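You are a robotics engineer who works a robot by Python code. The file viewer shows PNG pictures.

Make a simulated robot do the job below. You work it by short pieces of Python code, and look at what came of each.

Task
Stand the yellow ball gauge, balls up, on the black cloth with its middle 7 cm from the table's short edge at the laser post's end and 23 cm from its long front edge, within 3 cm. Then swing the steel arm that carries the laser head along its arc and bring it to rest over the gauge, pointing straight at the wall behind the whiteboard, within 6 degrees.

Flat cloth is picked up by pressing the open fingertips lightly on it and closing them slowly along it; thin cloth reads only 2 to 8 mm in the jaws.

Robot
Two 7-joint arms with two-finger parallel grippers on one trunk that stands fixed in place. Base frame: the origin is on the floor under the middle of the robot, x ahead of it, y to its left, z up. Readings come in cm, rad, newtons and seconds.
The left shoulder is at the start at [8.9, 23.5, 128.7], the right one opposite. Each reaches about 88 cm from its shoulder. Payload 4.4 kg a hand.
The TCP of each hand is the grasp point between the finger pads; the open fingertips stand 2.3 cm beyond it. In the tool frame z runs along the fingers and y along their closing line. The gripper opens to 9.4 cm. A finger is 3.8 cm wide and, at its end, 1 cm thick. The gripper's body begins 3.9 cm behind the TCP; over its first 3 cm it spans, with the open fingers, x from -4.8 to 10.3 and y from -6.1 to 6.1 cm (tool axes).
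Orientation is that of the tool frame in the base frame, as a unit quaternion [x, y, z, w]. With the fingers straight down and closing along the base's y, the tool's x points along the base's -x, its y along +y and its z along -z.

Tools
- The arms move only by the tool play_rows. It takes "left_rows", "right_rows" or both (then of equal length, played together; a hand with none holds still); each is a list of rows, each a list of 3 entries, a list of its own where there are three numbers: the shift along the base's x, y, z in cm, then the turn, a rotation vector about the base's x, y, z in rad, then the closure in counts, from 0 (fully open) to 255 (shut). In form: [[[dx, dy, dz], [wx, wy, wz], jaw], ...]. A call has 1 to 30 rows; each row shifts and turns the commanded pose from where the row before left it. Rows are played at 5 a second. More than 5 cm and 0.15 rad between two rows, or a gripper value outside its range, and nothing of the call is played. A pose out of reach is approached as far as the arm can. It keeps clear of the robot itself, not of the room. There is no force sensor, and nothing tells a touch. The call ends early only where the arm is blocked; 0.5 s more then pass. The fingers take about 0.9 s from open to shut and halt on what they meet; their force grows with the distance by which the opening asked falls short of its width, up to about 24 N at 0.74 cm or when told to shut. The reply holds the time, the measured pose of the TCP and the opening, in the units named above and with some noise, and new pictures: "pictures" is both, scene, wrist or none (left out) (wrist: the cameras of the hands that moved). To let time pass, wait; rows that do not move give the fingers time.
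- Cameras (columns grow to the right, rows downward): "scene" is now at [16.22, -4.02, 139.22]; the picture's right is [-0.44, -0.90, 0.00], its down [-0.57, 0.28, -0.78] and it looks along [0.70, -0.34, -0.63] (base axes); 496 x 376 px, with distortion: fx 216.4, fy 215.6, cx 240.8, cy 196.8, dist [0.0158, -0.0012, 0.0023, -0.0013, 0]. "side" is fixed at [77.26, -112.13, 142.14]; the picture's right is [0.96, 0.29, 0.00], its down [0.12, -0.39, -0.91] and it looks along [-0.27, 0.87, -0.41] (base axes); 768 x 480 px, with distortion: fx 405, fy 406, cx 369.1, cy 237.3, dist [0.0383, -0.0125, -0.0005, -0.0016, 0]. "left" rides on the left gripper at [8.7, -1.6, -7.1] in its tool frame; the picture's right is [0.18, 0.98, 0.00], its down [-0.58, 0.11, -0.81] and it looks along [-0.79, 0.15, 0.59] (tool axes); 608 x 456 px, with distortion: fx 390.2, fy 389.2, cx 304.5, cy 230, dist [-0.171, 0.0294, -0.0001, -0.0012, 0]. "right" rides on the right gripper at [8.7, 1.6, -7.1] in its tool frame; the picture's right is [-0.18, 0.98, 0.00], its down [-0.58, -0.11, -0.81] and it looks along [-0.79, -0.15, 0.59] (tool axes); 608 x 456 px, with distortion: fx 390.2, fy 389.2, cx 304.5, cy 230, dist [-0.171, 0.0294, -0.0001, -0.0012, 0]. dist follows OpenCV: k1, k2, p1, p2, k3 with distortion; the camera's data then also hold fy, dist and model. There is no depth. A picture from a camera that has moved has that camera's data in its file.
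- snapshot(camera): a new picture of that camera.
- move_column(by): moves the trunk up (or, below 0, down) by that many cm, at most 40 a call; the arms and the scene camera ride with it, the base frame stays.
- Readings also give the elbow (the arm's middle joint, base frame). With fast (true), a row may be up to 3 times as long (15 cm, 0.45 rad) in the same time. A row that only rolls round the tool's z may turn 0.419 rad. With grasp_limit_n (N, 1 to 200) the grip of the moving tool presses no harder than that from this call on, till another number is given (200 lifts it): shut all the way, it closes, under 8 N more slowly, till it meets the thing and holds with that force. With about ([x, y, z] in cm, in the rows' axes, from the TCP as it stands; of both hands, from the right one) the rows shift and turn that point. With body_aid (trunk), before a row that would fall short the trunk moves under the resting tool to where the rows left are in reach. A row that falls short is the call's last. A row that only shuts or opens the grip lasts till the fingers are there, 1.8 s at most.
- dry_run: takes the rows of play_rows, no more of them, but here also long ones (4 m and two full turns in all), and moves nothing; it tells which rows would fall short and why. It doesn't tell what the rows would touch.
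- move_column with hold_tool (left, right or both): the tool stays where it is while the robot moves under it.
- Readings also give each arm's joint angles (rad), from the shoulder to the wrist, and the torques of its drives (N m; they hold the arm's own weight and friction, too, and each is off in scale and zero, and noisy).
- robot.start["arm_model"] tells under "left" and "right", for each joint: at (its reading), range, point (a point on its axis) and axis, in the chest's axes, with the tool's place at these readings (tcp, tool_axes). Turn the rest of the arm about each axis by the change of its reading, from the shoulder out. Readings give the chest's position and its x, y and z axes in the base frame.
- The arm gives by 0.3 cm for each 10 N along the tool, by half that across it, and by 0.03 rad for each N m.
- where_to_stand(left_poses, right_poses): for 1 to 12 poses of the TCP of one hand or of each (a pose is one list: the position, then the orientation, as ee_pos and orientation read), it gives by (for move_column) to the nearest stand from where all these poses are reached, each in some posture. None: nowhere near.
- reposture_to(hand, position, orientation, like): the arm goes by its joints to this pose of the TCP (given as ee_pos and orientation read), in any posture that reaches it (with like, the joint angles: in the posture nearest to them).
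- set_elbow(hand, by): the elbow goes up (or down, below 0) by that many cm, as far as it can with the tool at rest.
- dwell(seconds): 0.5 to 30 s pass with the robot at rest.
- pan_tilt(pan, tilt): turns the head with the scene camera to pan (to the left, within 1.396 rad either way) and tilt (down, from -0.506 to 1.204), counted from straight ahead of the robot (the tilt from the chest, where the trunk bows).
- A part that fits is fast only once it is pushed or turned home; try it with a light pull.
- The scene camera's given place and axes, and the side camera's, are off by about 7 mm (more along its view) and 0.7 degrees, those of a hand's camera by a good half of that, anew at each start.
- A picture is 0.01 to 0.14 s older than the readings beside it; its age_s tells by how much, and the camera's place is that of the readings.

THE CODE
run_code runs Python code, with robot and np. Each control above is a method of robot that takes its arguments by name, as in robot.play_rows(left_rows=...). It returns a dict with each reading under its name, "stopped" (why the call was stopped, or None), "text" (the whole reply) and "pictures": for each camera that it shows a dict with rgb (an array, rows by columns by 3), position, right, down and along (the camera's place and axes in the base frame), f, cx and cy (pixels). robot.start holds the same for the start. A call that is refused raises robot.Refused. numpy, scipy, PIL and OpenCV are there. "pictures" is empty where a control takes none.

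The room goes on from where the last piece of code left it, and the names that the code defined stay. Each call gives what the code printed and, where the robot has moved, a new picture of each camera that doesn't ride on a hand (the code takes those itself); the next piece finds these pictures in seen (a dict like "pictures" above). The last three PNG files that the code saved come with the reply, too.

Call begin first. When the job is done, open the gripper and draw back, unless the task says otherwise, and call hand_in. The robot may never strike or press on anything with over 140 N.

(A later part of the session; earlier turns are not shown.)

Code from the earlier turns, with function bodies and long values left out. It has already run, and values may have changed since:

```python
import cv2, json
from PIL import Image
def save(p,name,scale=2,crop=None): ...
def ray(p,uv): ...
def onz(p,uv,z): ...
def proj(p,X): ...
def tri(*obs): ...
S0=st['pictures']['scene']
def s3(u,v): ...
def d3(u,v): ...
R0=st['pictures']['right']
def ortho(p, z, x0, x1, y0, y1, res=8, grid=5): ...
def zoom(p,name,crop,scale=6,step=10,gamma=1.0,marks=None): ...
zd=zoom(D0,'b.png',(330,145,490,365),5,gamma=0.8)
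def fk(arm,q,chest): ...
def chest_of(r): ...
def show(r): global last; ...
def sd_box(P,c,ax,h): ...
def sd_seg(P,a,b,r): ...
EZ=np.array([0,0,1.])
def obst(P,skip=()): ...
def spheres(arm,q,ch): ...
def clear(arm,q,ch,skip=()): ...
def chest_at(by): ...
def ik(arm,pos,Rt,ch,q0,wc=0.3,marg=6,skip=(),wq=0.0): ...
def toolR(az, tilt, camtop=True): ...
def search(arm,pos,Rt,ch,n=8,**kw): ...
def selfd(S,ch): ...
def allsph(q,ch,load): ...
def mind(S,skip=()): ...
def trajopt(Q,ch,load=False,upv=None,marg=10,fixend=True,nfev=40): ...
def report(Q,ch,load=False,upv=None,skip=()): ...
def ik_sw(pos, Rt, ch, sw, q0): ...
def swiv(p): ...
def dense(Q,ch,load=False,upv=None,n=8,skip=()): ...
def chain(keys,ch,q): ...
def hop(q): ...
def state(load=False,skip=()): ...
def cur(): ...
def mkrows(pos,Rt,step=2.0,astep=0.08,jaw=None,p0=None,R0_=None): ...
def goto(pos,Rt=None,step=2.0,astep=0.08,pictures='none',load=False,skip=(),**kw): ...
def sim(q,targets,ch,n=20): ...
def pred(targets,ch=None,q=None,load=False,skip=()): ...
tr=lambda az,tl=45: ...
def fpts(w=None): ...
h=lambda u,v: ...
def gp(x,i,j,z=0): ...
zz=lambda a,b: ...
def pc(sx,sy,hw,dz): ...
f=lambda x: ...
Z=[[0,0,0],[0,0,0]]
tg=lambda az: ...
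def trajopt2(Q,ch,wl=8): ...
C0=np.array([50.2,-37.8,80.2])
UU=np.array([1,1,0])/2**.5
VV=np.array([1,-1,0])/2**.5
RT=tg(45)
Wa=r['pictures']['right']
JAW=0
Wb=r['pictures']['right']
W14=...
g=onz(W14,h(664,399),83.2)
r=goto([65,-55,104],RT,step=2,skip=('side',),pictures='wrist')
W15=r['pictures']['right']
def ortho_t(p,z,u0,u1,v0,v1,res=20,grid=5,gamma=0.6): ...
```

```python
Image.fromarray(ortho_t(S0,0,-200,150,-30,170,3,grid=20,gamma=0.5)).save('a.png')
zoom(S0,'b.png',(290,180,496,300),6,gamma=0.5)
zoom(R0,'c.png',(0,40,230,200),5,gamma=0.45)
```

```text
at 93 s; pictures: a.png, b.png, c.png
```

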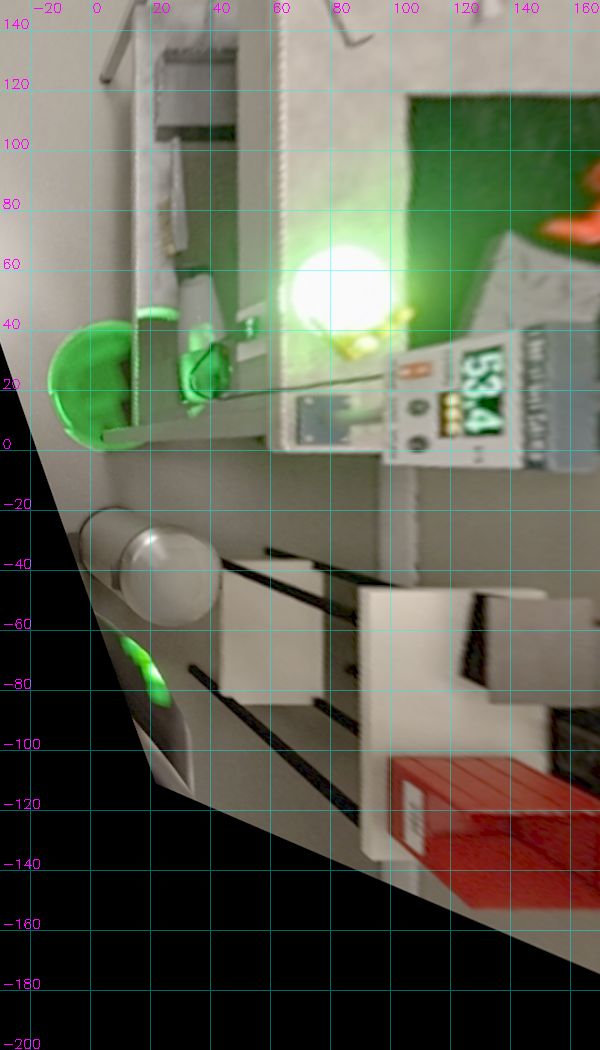

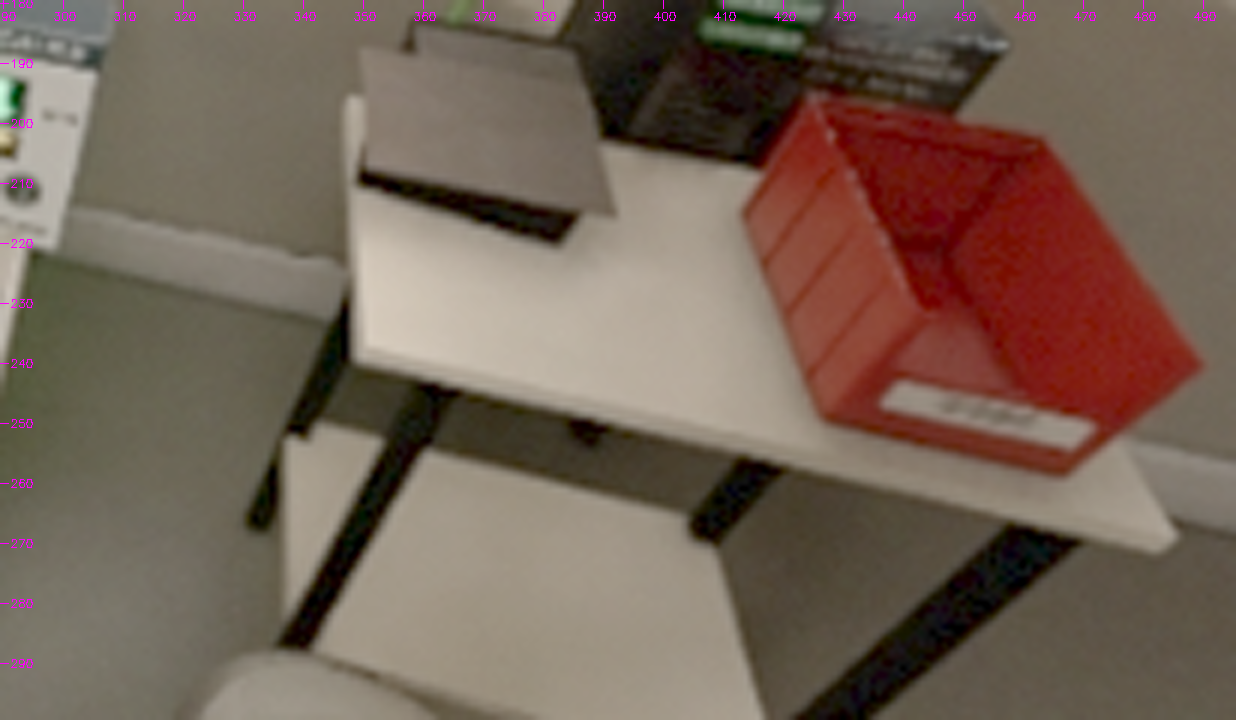

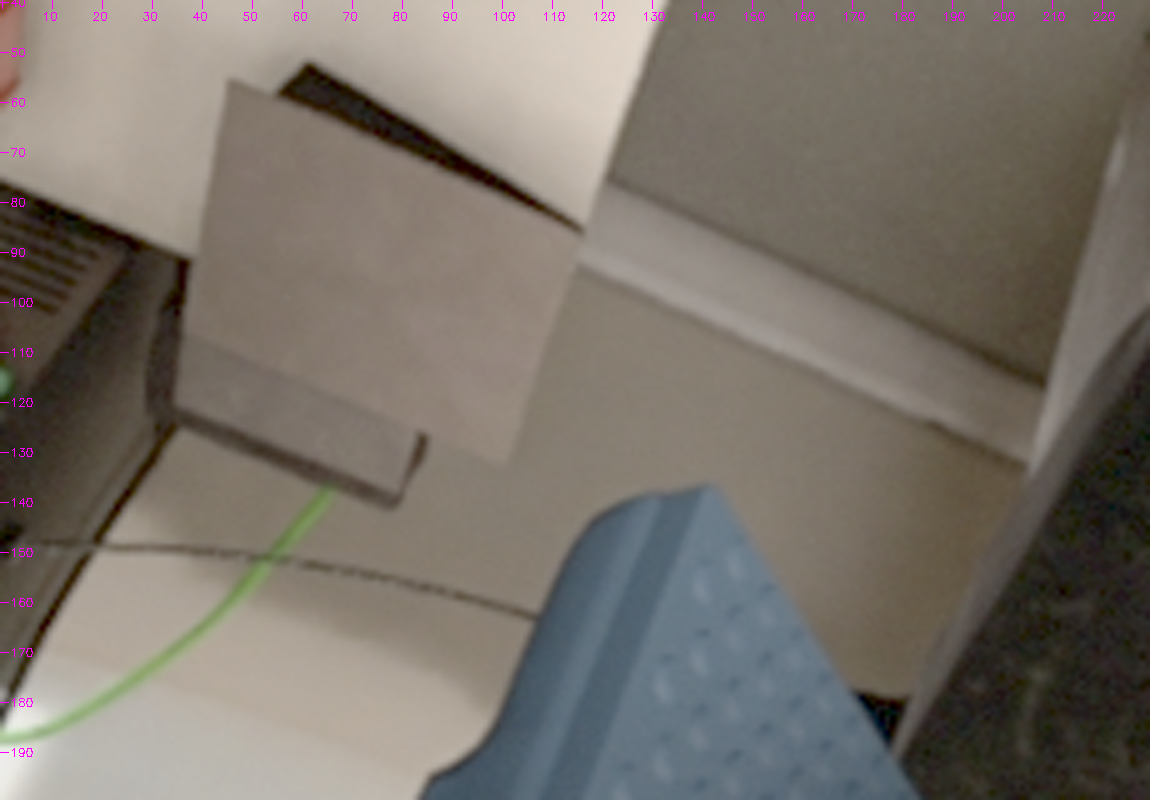

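```python
r=goto([58,-60,108],RT,step=2,skip=('side',))
r=robot.move_column(by=17);show(r);state(False,('side',))
PC=np.array([56.3,-38.2,0])
def rodpose(a,z=121.0,rr=10):
    a=np.radians(a);return PC+rr*np.array([np.cos(a),np.sin(a),0])+z*EZ,toolR(a,0)
pred([([60,-56,134],tr(40,15)),rodpose(38,134),rodpose(38,127),rodpose(38)]+[rodpose(a) for a in (20,0,-20,-45)]+[rodpose(-45,133)],skip=('side','rod','head'))
```

```text
stopped None; clock 94.5; right_ee_pos [58.13, -59.98, 107.91]; right_orientation [0.842, 0.353, 0.377, -0.156]; right_gripper_width 9.39; right_joint angles [0.525, 2.021, -0.691, 1.503, -0.136, 0.899, -1.511]; right_elbow [18.44, -58.65, 130.23]; left_ee_pos [33.25, 29.76, 130.67]; chest position [10.6, 0.04, 116.62]; 
  swivel -126 [(12.8, 'box', 'fg2'), (14.6, 'post', 'fg2'), (19.4, 'rod', 'fg2'), (24.4, 'cable', 'fg2')] self 21.2
stopped None; clock 97.1; right_ee_pos [58.07, -59.98, 124.87]; right_orientation [0.841, 0.354, 0.378, -0.155]; right_gripper_width 9.39; right_joint angles [0.583, 1.557, -0.546, 1.264, -0.815, 1.117, -1.1]; right_elbow [15.43, -60.82, 134.87]; left_ee_pos [33.22, 29.77, 147.63]; chest position [3.06, -0.0, 133.38]; 
  swivel -91 [(14.0, 'post', 'fg2'), (15.6, 'rod', 'fg2'), (21.5, 'box', 'fg2'), (27.4, 'head', 'fg2')] self 22.6
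[ 1.15  1.46 -0.81  1.23 -1.39  1.65 -0.61] [ 60. -56. 134.] sw -81 (13.2, 'post', 'fg2') self 21.2
[ 1.41  1.09 -0.96  1.39 -1.52  1.87 -0.05] [ 64.2 -32.  134. ] sw -80 (7.7, 'post', 'fg2') self 18.4
[ 1.3   1.09 -0.98  1.45 -1.57  1.76 -0.04] [ 64.2 -32.  127. ] sw -83 (7.5, 'post', 'fg2') self 18.7
[ 1.21  1.08 -1.    1.47 -1.61  1.67 -0.03] [ 64.2 -32.  121. ] sw -84 (4.7, 'post', 'f2') self 18.9
[ 1.22  1.08 -1.    1.38 -1.62  1.67  0.19] [ 65.7 -34.8 121. ] sw -84 (4.7, 'post', 'f2') self 18.9
[ 1.21  1.1  -1.    1.31 -1.62  1.67  0.45] [ 66.3 -38.2 121. ] sw -84 (4.9, 'post', 'f2') self 19.0
[ 1.18  1.14 -0.98  1.3  -1.62  1.66  0.74] [ 65.7 -41.6 121. ] sw -85 (5.5, 'post', 'b2') self 19.4
[ 1.13  1.23 -0.96  1.35 -1.59  1.65  1.13] [ 63.4 -45.3 121. ] sw -86 (5.5, 'post', 'b2') self 20.2
[ 1.32  1.25 -0.93  1.27 -1.55  1.85  1.11] [ 63.4 -45.3 133. ] sw -81 (5.7, 'post', 'b1') self 19.7
at 97 s; pictures: scene, side
```

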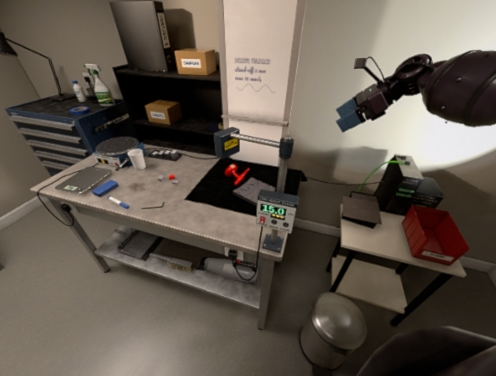

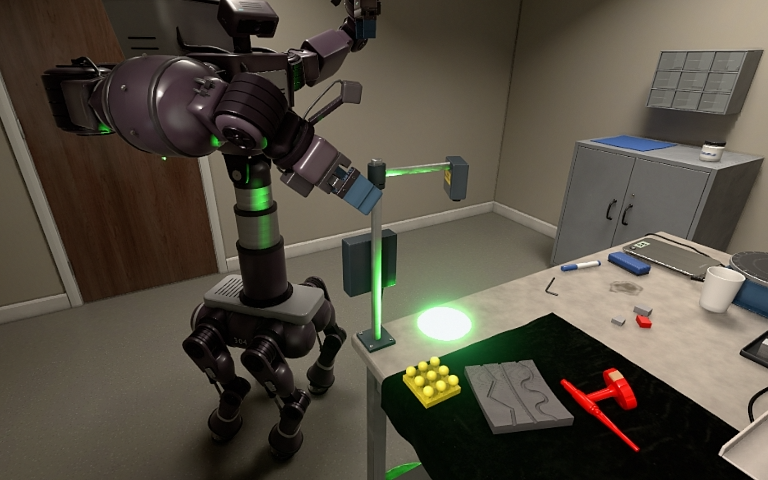

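```python
r=goto([58,-56,135],tr(38,45),step=2,skip=('side',))
r=goto([60,-36,135],tr(38,45),step=2,skip=('side',),pictures='wrist');V1=r['pictures']['right'];save(V1,'a.png',2)
r=goto([64.2,-32,131],tr(38,15),step=2,skip=('side',),pictures='wrist');V2=r['pictures']['right'];save(V2,'b.png',2)
```

```text
stopped None; clock 98.8; right_ee_pos [57.9, -56.02, 135.12]; right_orientation [0.875, 0.297, 0.36, -0.127]; right_gripper_width 9.39; right_joint angles [0.764, 1.663, -0.567, 1.415, -0.956, 1.134, -0.709]; right_elbow [14.91, -60.39, 139.7]; left_ee_pos [33.14, 29.76, 147.66]; chest position [3.06, -0.02, 133.39]; 
  swivel -88 [(14.7, 'post', 'fg2'), (16.6, 'rod', 'fg2'), (26.5, 'head', 'fg2'), (28.4, 'box', 'fg2')] self 22.4
stopped None; clock 101.5; right_ee_pos [60.04, -35.87, 134.95]; right_orientation [0.873, 0.303, 0.362, -0.124]; right_gripper_width 9.39; right_joint angles [0.986, 1.494, -0.665, 1.81, -1.356, 1.021, -0.101]; right_elbow [21.04, -58.69, 138.13]; left_ee_pos [33.14, 29.76, 147.67]; chest position [3.06, -0.01, 133.39]; 
  swivel -84 [(9.7, 'post', 'fg2'), (11.4, 'rod', 'fg2'), (14.5, 'head', 'fg1'), (26.2, 'box', 'fg2')] self 21.7
stopped None; clock 103.3; right_ee_pos [64.2, -32.03, 131.06]; right_orientation [0.938, 0.322, 0.124, -0.044]; right_gripper_width 9.39; right_joint angles [1.288, 1.196, -0.916, 1.543, -1.503, 1.559, -0.028]; right_elbow [32.11, -52.17, 137.85]; left_ee_pos [33.14, 29.76, 147.68]; chest position [3.06, -0.02, 133.39]; 
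  swivel -82 [(7.9, 'rod', 'fg2'), (8.1, 'head', 'fg1'), (9.6, 'post', 'fg2'), (22.7, 'box', 'fg2')] self 19.5
at 103 s; pictures: scene, side, a.png, b.png
```

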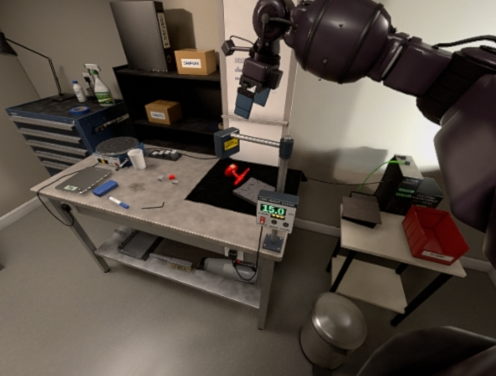

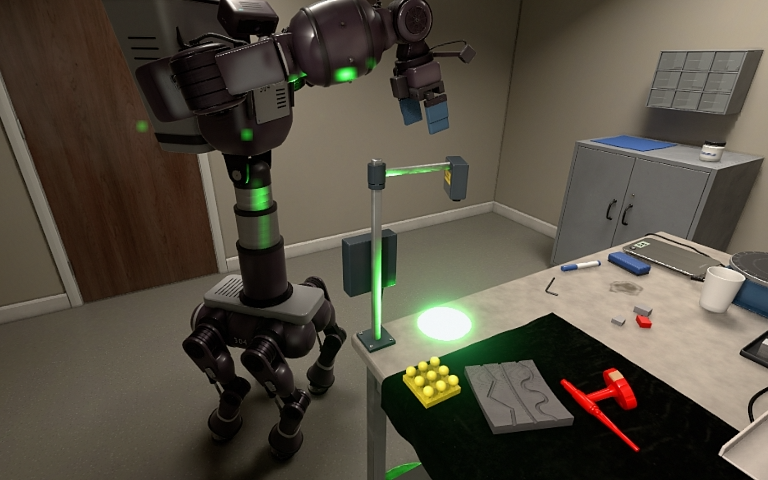

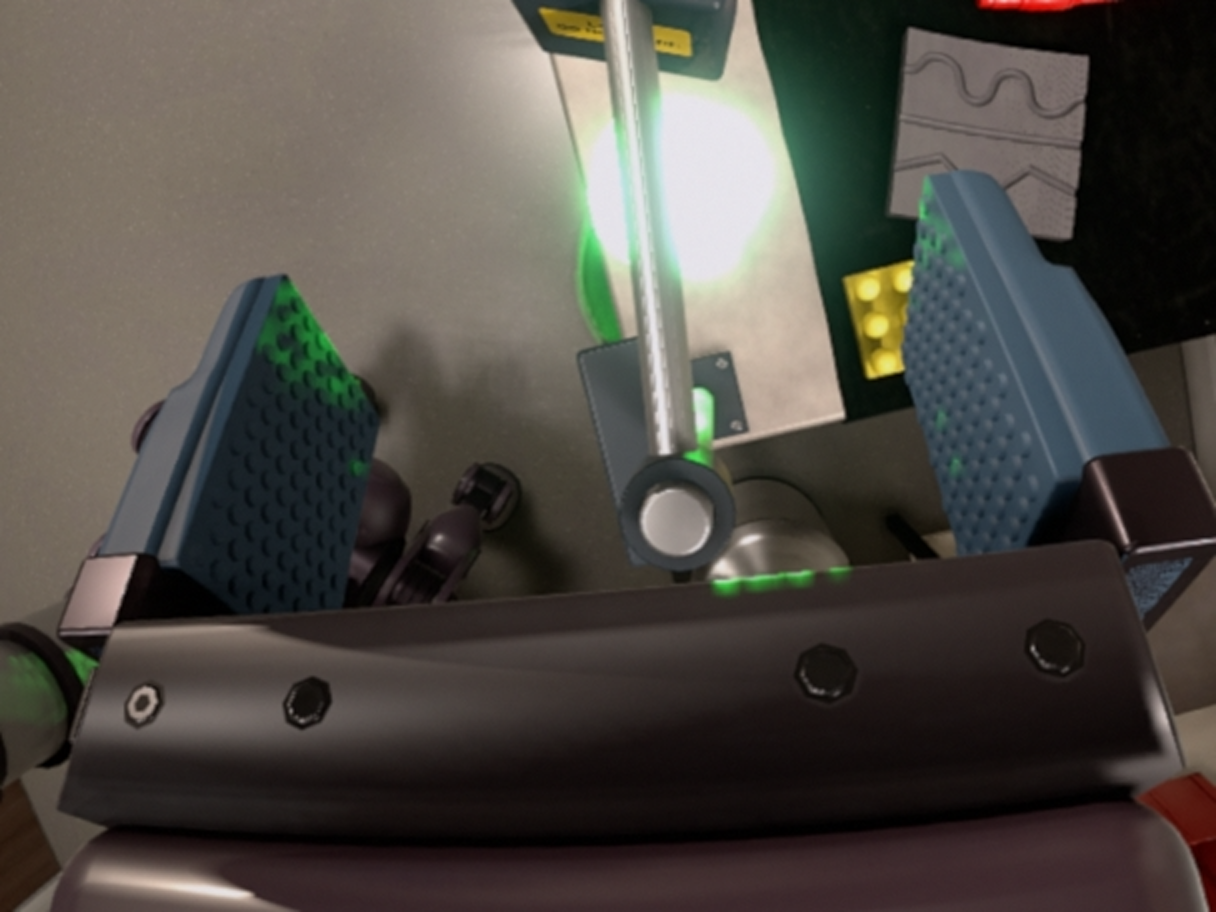

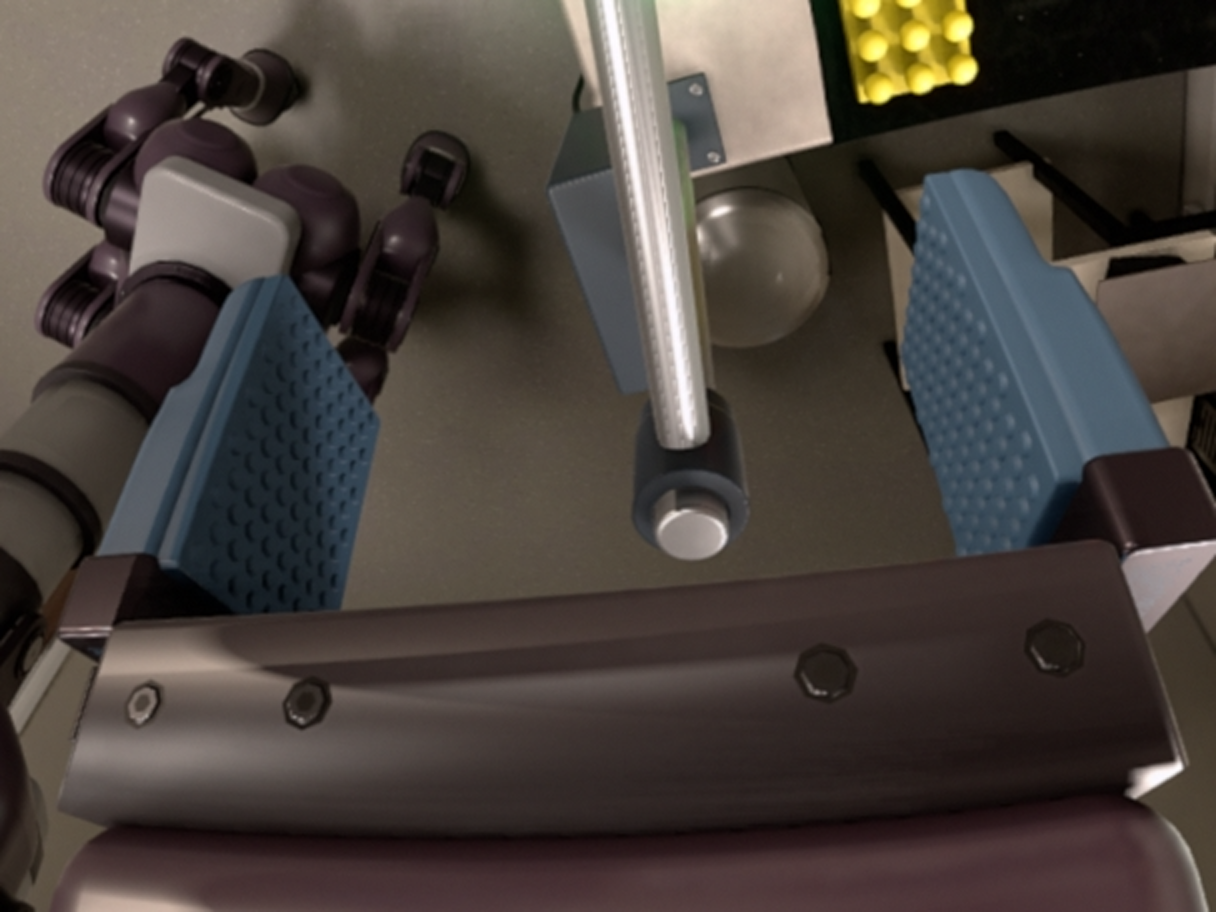

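```python
D=seen['side']
top,e=tri((V1,h(675,522)),(V2,h(691,533)));print('post top',top,e)
Dc=dict(D);Dc['cx']=D['cx']-1.8;Dc['cy']=D['cy']-4.8
print(tri((V1,h(675,522)),(V2,h(691,533)),(Dc,zd(232,76))))
for z in (119.8,120.3,120.8):
    a=onz(V1,h(630,30),z);b=onz(V1,h(671,440),z);c=onz(V2,h(620,5),z);d=onz(V2,h(681,410),z)
    print(z,a,b,c,d,np.degrees(np.arctan2(*(a-b)[[1,0]])),np.degrees(np.arctan2(*(c-d)[[1,0]])))
for uv in (zd(300,139),zd(580,105)):
    o,dd=ray(Dc,uv);n=np.array([-np.sin(np.radians(38)),np.cos(np.radians(38)),0]);t=((top-o)@n)/(dd@n);print('rod from side',o+t*dd)
print('rod dia',np.linalg.norm(onz(V1,h(640,350),120.3)-onz(V1,h(688,346),120.3)))
im=np.rot90(R0['rgb'][225:285,365:440],2);save(np.ascontiguousarray(im),'a.png',10)
save(V1['rgb'][0:45,255:370],'b.png',8)
```

```text
post top [ 56.54 -38.54 123.41] [0.05, 0.05]
(array([ 56.42, -38.64, 122.97]), [0.1, 0.19, 0.17])
119.8 [ 69.193 -28.928 119.8  ] [ 58.046 -37.197 119.8  ] [ 67.755 -30.035 119.8  ] [ 58.158 -37.37  119.8  ] 36.57047427936405 37.39379808636451
120.3 [ 69.053 -29.071 120.3  ] [ 58.117 -37.184 120.3  ] [ 67.817 -30.022 120.3  ] [ 58.454 -37.179 120.3  ] 36.57047427936404 37.3937980863645
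120.8 [ 68.913 -29.214 120.8  ] [ 58.188 -37.171 120.8  ] [ 67.88  -30.009 120.8  ] [ 58.751 -36.987 120.8  ] 36.57047427936408 37.39379808636453
rod from side [ 58.808 -36.768 120.055]
rod from side [ 68.753 -28.998 120.191]
rod dia 1.589994243762668
at 103 s; pictures: a.png, b.png
```

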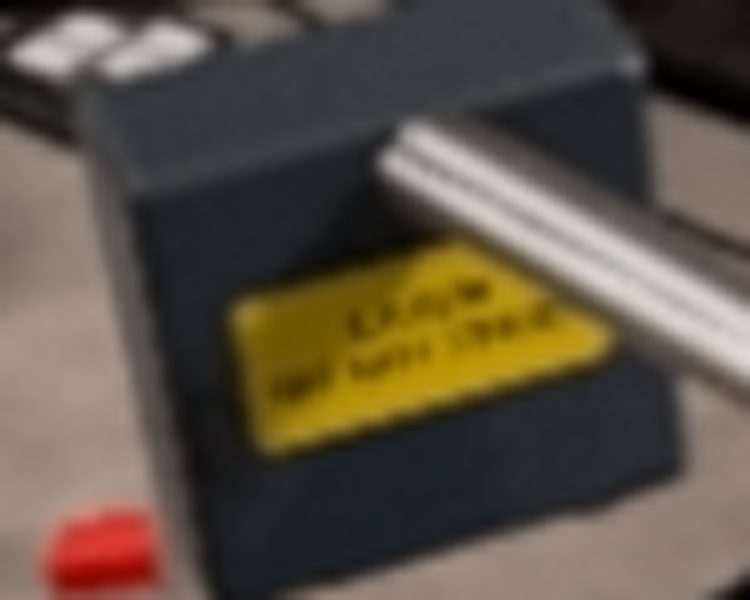

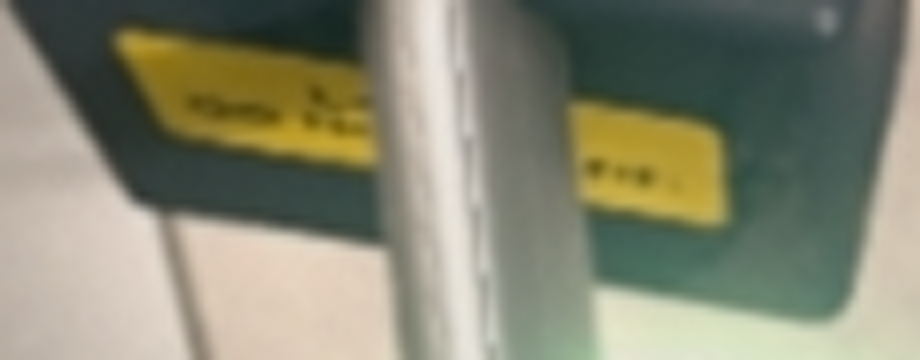

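```python
PC=np.array([56.3,-38.35,0]);A0=37.2;ARMANG=np.radians(A0)
JAW=110
r=goto(*rodpose(A0,127),step=1.2,skip=('side',))
r=robot.set_elbow(hand='right',by=5);show(r);state(False,('side',))
pred([rodpose(A0,120.6)]+[rodpose(a,120.6) for a in (20,0,-20,-45)]+[rodpose(-45,130)],skip=('side','rod','head'))
r=goto(*rodpose(A0,123.5),step=0.8,skip=('side',),pictures='wrist');V3=r['pictures']['right'];save(V3,'a.png',2)
```

```text
stopped None; clock 104.4; right_ee_pos [64.25, -32.28, 127.05]; right_orientation [0.948, 0.32, -0.001, 0.003]; right_gripper_width 5.43; right_joint angles [1.33, 1.105, -1.031, 1.443, -1.541, 1.74, -0.031]; right_elbow [34.43, -49.71, 137.66]; left_ee_pos [33.18, 29.77, 147.67]; chest position [3.09, -0.0, 133.39]; 
  swivel -85 [(4.5, 'rod', 'fg2'), (5.0, 'head', 'fg1'), (7.4, 'post', 'fg2'), (18.7, 'box', 'fg2')] self 18.7
stopped None; clock 105.7; right_ee_pos [64.29, -32.31, 127.01]; right_orientation [0.948, 0.319, 0.0, 0.003]; right_gripper_width 5.43; right_joint angles [1.51, 1.159, -1.353, 1.45, -1.388, 1.571, -0.047]; right_elbow [33.92, -49.29, 142.75]; left_ee_pos [33.18, 29.75, 147.65]; chest position [2.94, -0.03, 133.86]; 
  swivel -98 [(4.4, 'rod', 'fg2'), (5.0, 'head', 'fg1'), (7.2, 'post', 'fg2'), (18.6, 'box', 'fg2')] self 18.5
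[ 1.42  1.14 -1.38  1.47 -1.43  1.47 -0.04] [ 64.3 -32.3 120.6] sw -100 (5.2, 'post', 'b2') self 18.7
[ 1.42  1.13 -1.39  1.38 -1.42  1.47  0.18] [ 65.7 -34.9 120.6] sw -100 (5.1, 'post', 'b2') self 18.6
[ 1.42  1.16 -1.4   1.31 -1.41  1.46  0.44] [ 66.3 -38.3 120.6] sw -101 (5.2, 'post', 'b2') self 18.8
[ 1.41  1.2  -1.42  1.3  -1.4   1.46  0.72] [ 65.7 -41.8 120.6] sw -102 (5.3, 'post', 'b2') self 19.2
[ 1.39  1.29 -1.43  1.35 -1.38  1.44  1.11] [ 63.4 -45.4 120.6] sw -103 (5.4, 'post', 'b2') self 19.8
[ 1.52  1.32 -1.4   1.3  -1.34  1.61  1.09] [ 63.4 -45.4 130. ] sw -99 (5.6, 'post', 'b2') self 19.5
stopped None; clock 107.0; right_ee_pos [64.21, -32.45, 123.49]; right_orientation [0.948, 0.32, 0.001, -0.001]; right_gripper_width 5.43; right_joint angles [1.456, 1.154, -1.36, 1.468, -1.412, 1.511, -0.042]; right_elbow [34.16, -49.7, 140.99]; left_ee_pos [33.15, 29.77, 147.67]; chest position [2.91, -0.02, 133.86]; 
  swivel -99 [(2.2, 'rod', 'fg2'), (3.4, 'head', 'fg1'), (6.2, 'post', 'fg2'), (15.2, 'box', 'fg2')] self 18.7
at 107 s; pictures: scene, side, a.png
```

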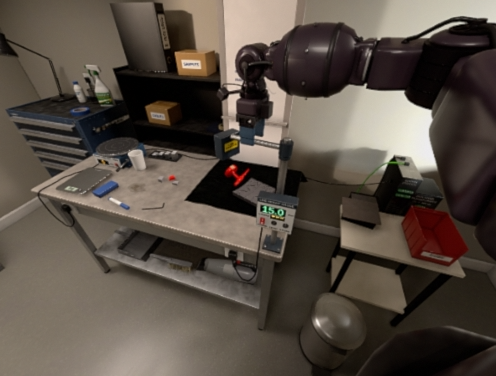

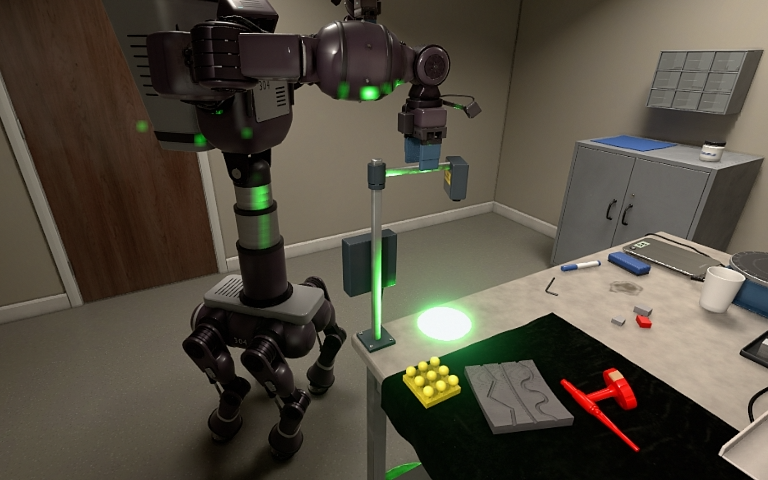

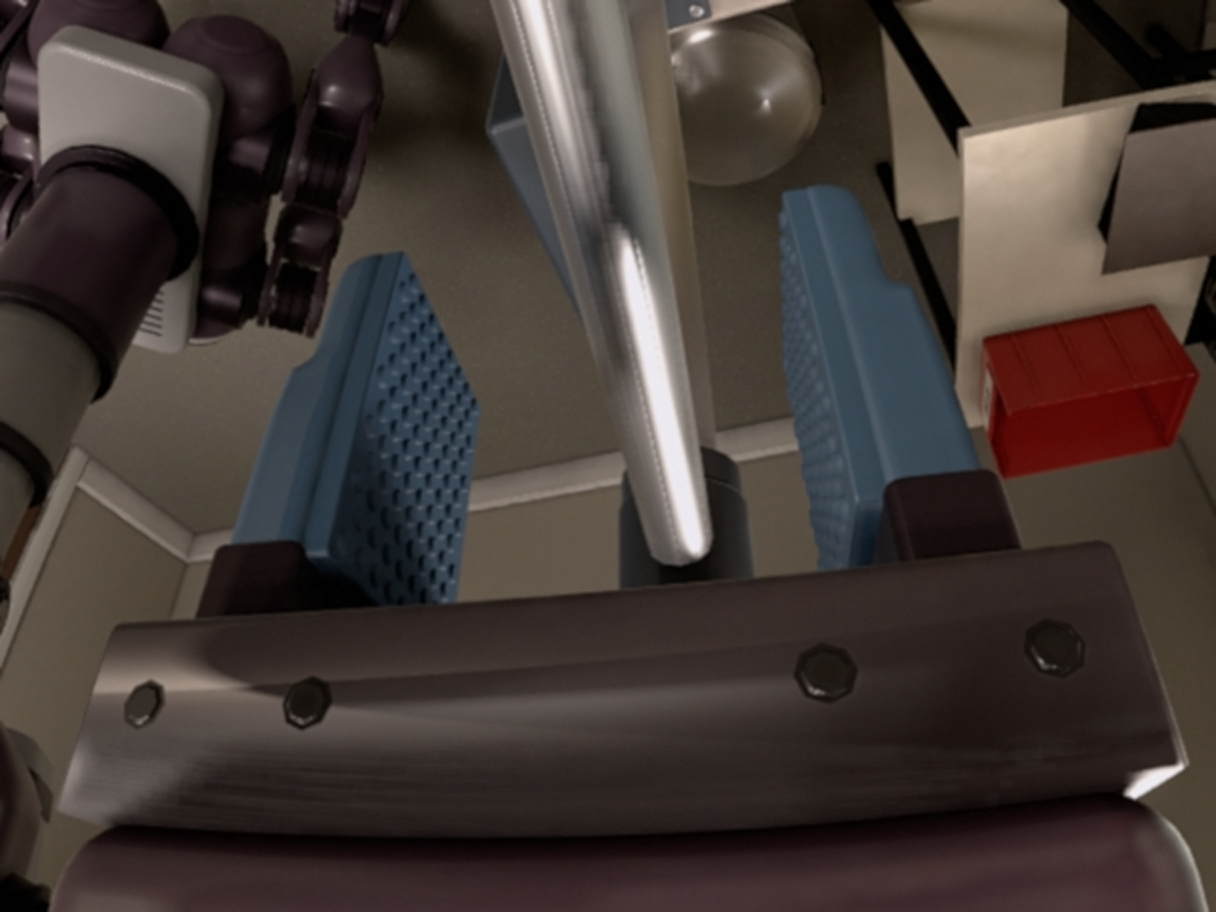

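```python
r=goto(*rodpose(A0,120.6),step=0.7,skip=('side','rod'))
print(r['right_joint torques'])
JAW=255
r=robot.play_rows(right_rows=[Z+[j] for j in (140,165,185,200,215,235,255,255,255)],grasp_limit_n=12,pictures='wrist');show(r);print(r['right_joint torques']);V4=r['pictures']['right'];save(V4,'a.png',1)
D=robot.snapshot(camera='side')['pictures']['side'];zoom(D,'b.png',(350,80,500,220),6,gamma=0.7)
```

```text
stopped None; clock 108.5; right_ee_pos [64.33, -32.24, 120.53]; right_orientation [0.948, 0.319, 0.001, 0.0]; right_gripper_width 5.43; right_joint angles [1.415, 1.138, -1.37, 1.47, -1.438, 1.468, -0.035]; right_elbow [34.25, -49.65, 139.62]; left_ee_pos [33.14, 29.75, 147.68]; chest position [2.9, -0.03, 133.86]; 
  swivel -99 [(3.1, 'head', 'b1'), (5.0, 'post', 'b2'), (12.4, 'box', 'fg2'), (24.7, 'cable', 'fg2')] self 18.7
[21.91, 6.51, 11.45, -1.05, -0.06, -0.11, 0.05]
stopped None; clock 111.5; right_ee_pos [64.37, -32.29, 120.51]; right_orientation [0.946, 0.325, 0.002, -0.001]; right_gripper_width 1.59; right_joint angles [1.415, 1.138, -1.37, 1.47, -1.438, 1.466, -0.049]; right_elbow [34.25, -49.65, 139.62]; left_ee_pos [33.19, 29.74, 147.67]; chest position [2.94, -0.04, 133.86]; 
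[22.61, 6.85, 11.87, -0.61, 0.33, 0.25, 0.29]
at 112 s; pictures: scene, side, a.png, b.png
```

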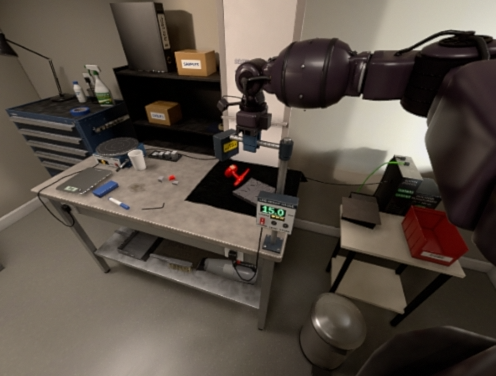

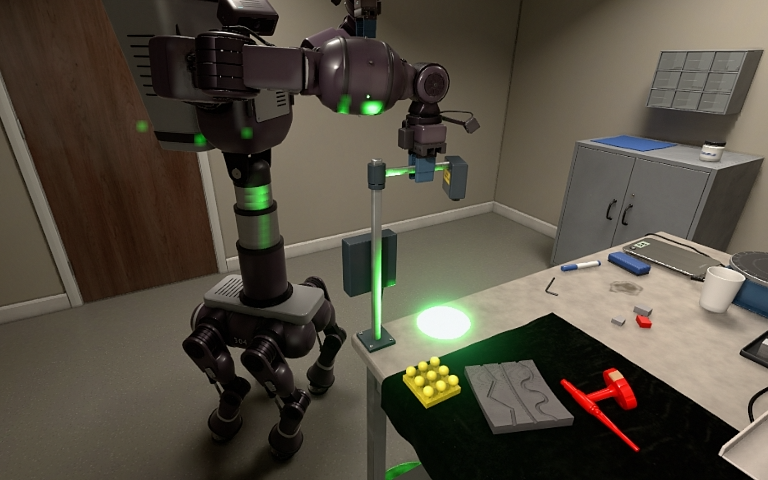

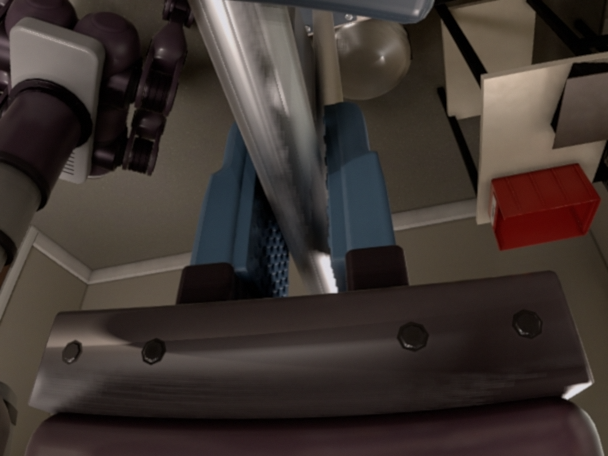

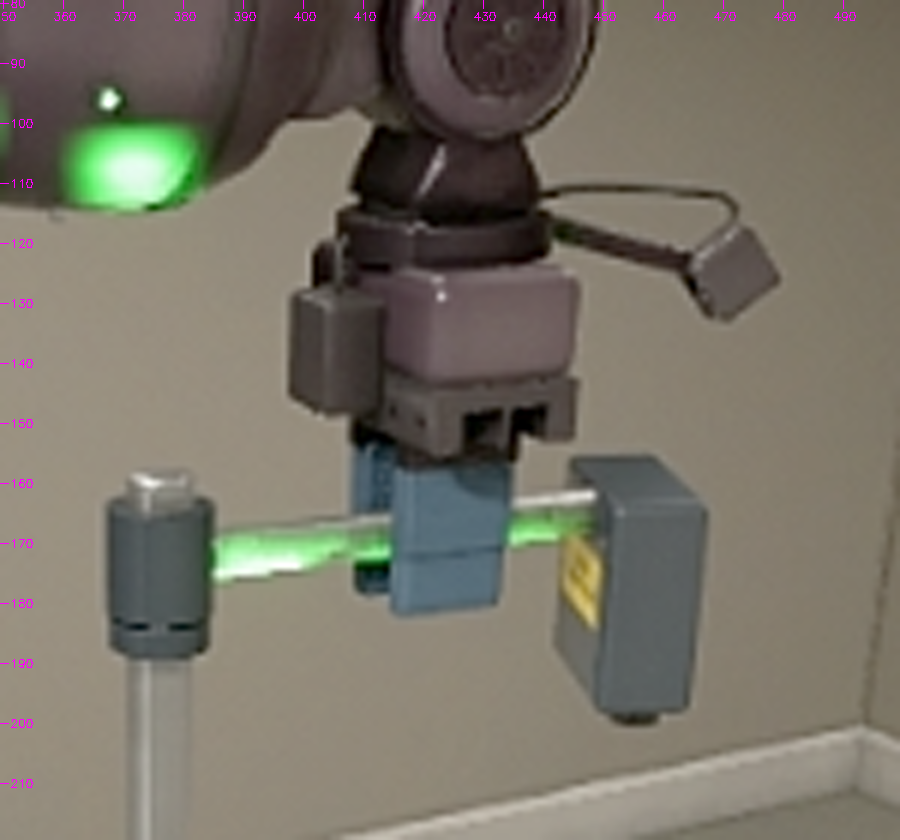

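```python
PC=np.array([56.45,-38.45,0])
def heading():
    p,Rt=cur();return np.degrees(np.arctan2(Rt[1,0],Rt[0,0])),np.degrees(np.arctan2(p[1]-PC[1],p[0]-PC[0])),np.linalg.norm((p-PC)[:2])
def swing(deg,step=2.0,pictures='none'):
    n=int(np.ceil(abs(deg)/step));p,_=cur();ab=PC-p;ab[2]=0
    r=robot.play_rows(right_rows=[[[0,0,0],[0,0,float(np.radians(deg)/n)],JAW]]*n,about=ab.tolist(),pictures=pictures)
    show(r);print('  ',np.round(heading(),2),r['right_joint torques']);return r
print(heading())
r=swing(-12,1.5)
```

```text
(np.float64(37.92042704911989), np.float64(37.87498365109821), np.float64(10.033543740872418))
stopped None; clock 113.7; right_ee_pos [65.41, -33.99, 120.45]; right_orientation [0.975, 0.224, 0.0, -0.001]; right_gripper_width 1.59; right_joint angles [1.414, 1.131, -1.374, 1.401, -1.433, 1.473, 0.099]; right_elbow [34.33, -49.27, 139.62]; left_ee_pos [33.16, 29.73, 147.68]; chest position [2.92, -0.05, 133.86]; 
   [25.88 26.46 10.01] [23.38, 7.2, 12.27, -0.8, 0.2, -0.1, 0.36]
at 114 s; pictures: scene, side
```

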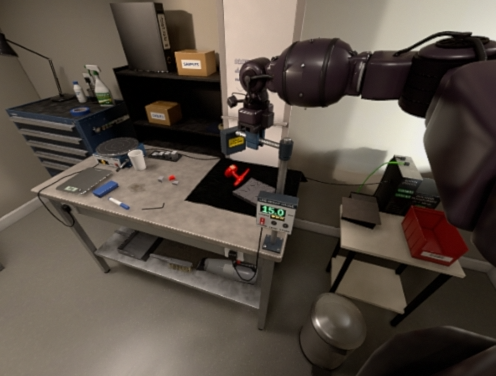

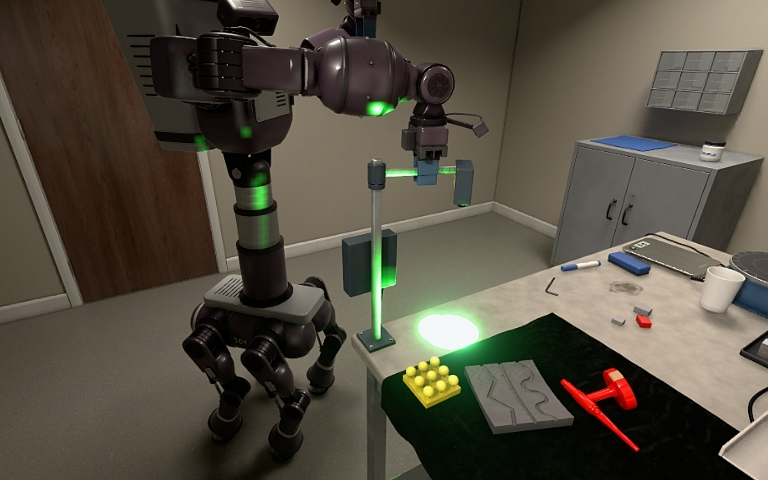

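```python
r=swing(-30,2.0)
if not r['stopped'] and abs(r['right_joint torques'][6])<1.2:
    r=swing(-30,2.0)
```

```text
stopped None; clock 117.0; right_ee_pos [66.45, -39.19, 120.45]; right_orientation [0.999, -0.036, -0.001, -0.002]; right_gripper_width 1.58; right_joint angles [1.447, 1.168, -1.438, 1.299, -1.381, 1.463, 0.485]; right_elbow [33.59, -50.19, 140.17]; left_ee_pos [33.14, 29.74, 147.68]; chest position [3.09, -0.03, 133.08]; 
   [-4.13 -4.23 10.03] [22.22, 6.51, 11.03, -1.78, 0.25, -0.21, 0.4]
stopped None; clock 120.3; right_ee_pos [64.67, -44.03, 120.62]; right_orientation [0.955, -0.296, -0.001, -0.002]; right_gripper_width 1.58; right_joint angles [1.426, 1.255, -1.45, 1.311, -1.365, 1.449, 0.932]; right_elbow [31.3, -52.24, 140.4]; left_ee_pos [33.15, 29.75, 147.67]; chest position [3.11, -0.03, 133.08]; 
   [-34.44 -34.17   9.94] [20.66, 7.03, 10.38, -1.32, 0.13, 0.28, 0.06]
at 120 s; pictures: scene, side
```

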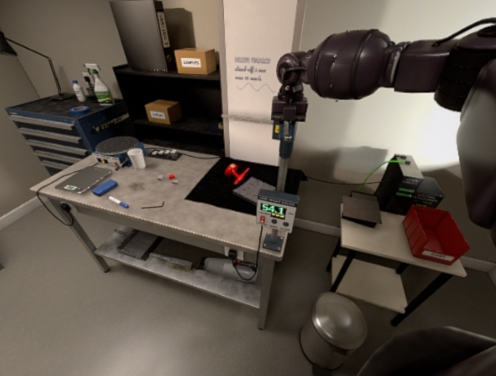

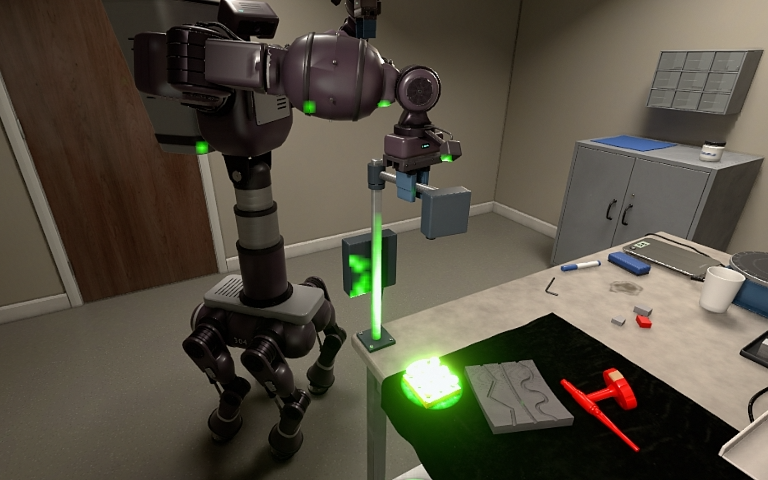

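```python
r=swing(-10.3,1.2)
r=robot.dwell(seconds=0.6);last=r;print(heading())
r=robot.play_rows(right_rows=[Z+[j] for j in (215,200,185,160,130,110,110,110)],pictures='wrist');JAW=110;show(r);print(heading(),r['right_joint torques'])
save(r['pictures']['right'],'a.png',1)
if r['right_gripper_width']>4.5:
    r=robot.play_rows(right_rows=[[[0,0,0.8],[0,0,0],JAW]]*5+[[[0,0,1.4],[0,0,0],JAW]]*5,pictures='wrist');show(r);V5=r['pictures']['right'];save(V5,'b.png',2)
```

```text
stopped None; clock 122.4; right_ee_pos [63.77, -45.17, 120.48]; right_orientation [0.927, -0.375, -0.001, 0.001]; right_gripper_width 1.65; right_joint angles [1.421, 1.292, -1.456, 1.337, -1.363, 1.443, 1.089]; right_elbow [30.11, -53.15, 140.65]; left_ee_pos [33.27, 29.79, 147.65]; chest position [3.07, 0.05, 133.11]; 
   [-44.05 -42.55   9.94] [19.29, 9.22, 9.86, -2.76, -0.01, 1.23, 0.45]
(np.float64(-44.049774232813284), np.float64(-42.510447078000816), np.float64(9.930080563620818))
stopped None; clock 125.1; right_ee_pos [63.57, -45.32, 120.51]; right_orientation [0.923, -0.384, -0.001, 0.0]; right_gripper_width 5.37; right_joint angles [1.421, 1.297, -1.456, 1.342, -1.363, 1.442, 1.107]; right_elbow [29.86, -53.27, 140.42]; left_ee_pos [33.33, 29.67, 147.64]; chest position [3.08, -0.02, 133.03]; 
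(np.float64(-45.17804842840118), np.float64(-43.97623870873407), np.float64(9.894003234282872)) [20.74, 7.15, 10.9, -1.84, -0.04, -0.03, 0.01]
stopped None; clock 127.5; right_ee_pos [63.64, -45.5, 131.66]; right_orientation [0.923, -0.384, -0.001, 0.0]; right_gripper_width 5.37; right_joint angles [1.566, 1.311, -1.398, 1.272, -1.332, 1.648, 1.079]; right_elbow [29.63, -52.49, 144.47]; left_ee_pos [33.3, 29.68, 147.64]; chest position [3.05, -0.01, 133.03];
at 128 s; pictures: scene, side, a.png, b.png
```

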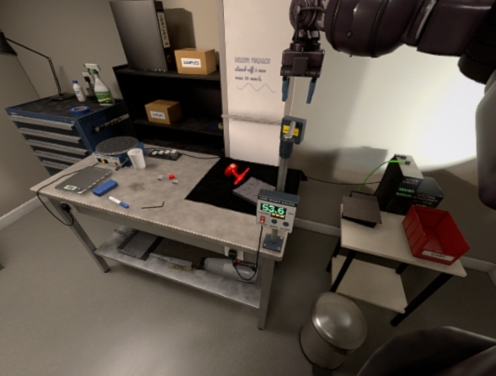

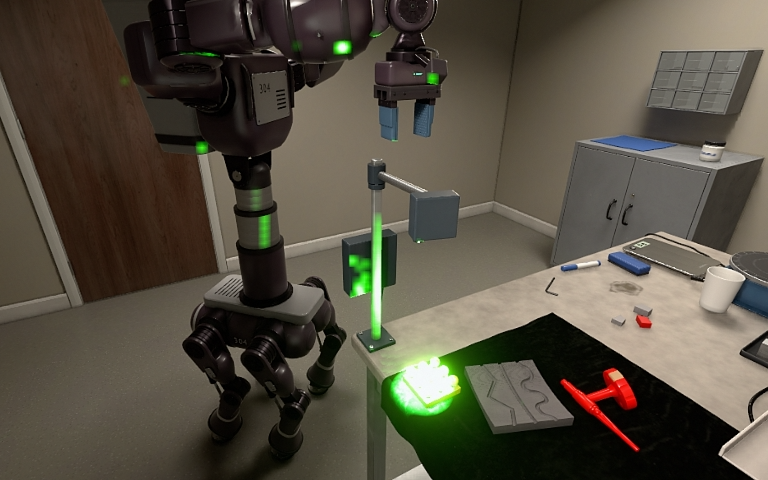

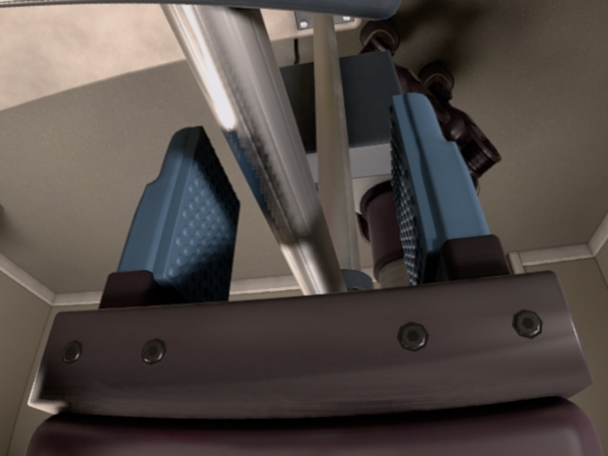

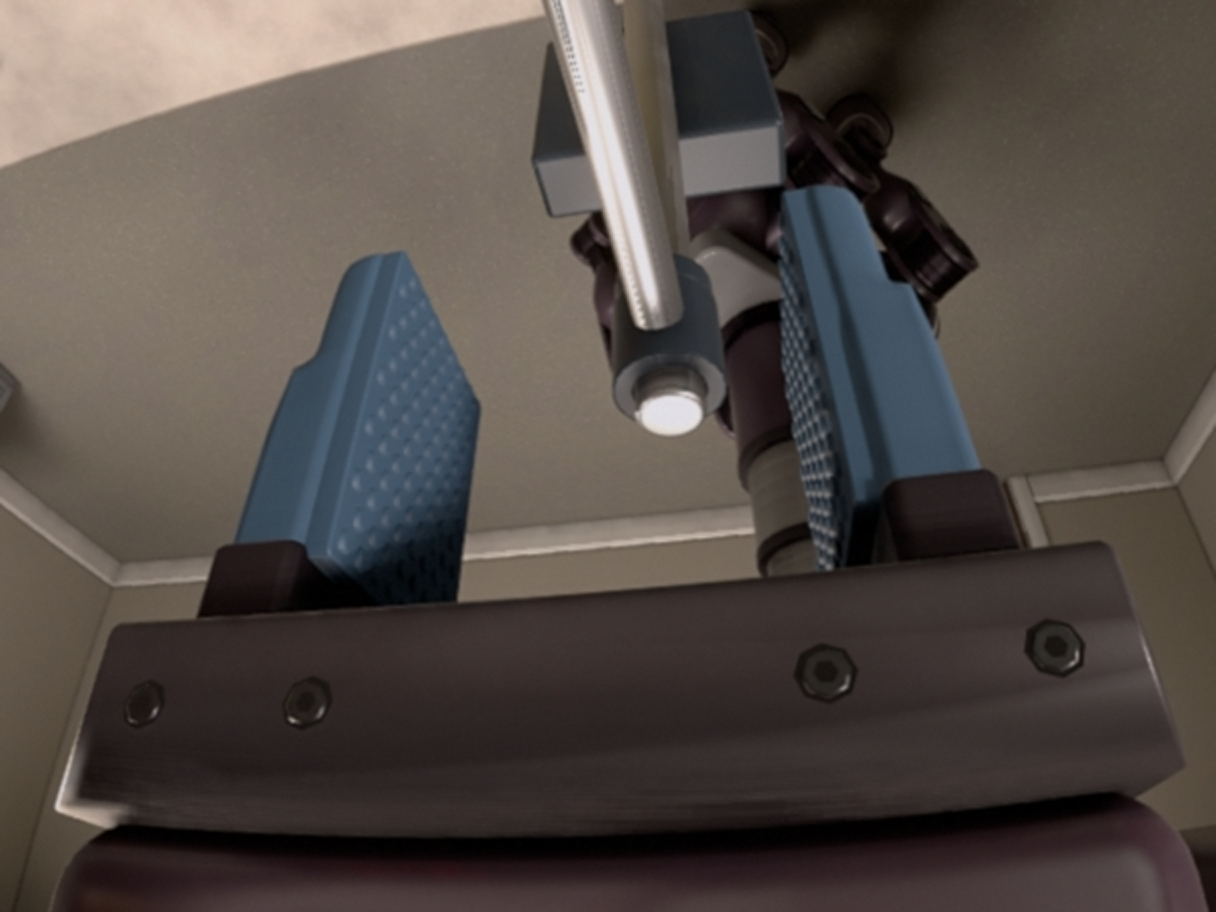

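```python
for z in (120.2,):
    a=onz(V5,h(579,2),z);b=onz(V5,h(653,290),z);print(a,b,np.degrees(np.arctan2(*(a-b)[[1,0]])))
print('top',onz(V5,h(670,412),123.0))
JAW=0
r=goto([61,-43,137],tr(-45,45),step=2,skip=('side','rod','head'),pictures='wrist');V6=r['pictures']['right'];save(V6,'a.png',2)
Image.fromarray(ortho_t(V6,120.2,-8,18,-2,28,30)).save('b.png')
D=robot.snapshot(camera='side')['pictures']['side'];zq=zoom(D,'c.png',(350,145,480,255),7,gamma=0.7,marks=None)
```

```text
[ 64.858 -46.296 120.2  ] [ 58.053 -40.017 120.2  ] -42.697507242841624
top [ 56.096 -38.144 123.   ]
stopped None; clock 130.0; right_ee_pos [60.95, -42.81, 136.87]; right_orientation [0.853, -0.355, 0.353, 0.146]; right_gripper_width 9.37; right_joint angles [1.7, 1.471, -1.484, 1.838, -2.019, 1.504, 1.518]; right_elbow [24.44, -54.76, 147.59]; left_ee_pos [33.34, 29.71, 147.63]; chest position [3.09, -0.0, 133.04]; 
  swivel -102 [(12.5, 'post', 'fg1'), (29.0, 'box', 'fg1'), (41.5, 'cable', 'fg2'), (52.6, 'slab', 'fg2')] self 20.0
at 130 s; pictures: scene, side, a.png, b.png, c.png
```

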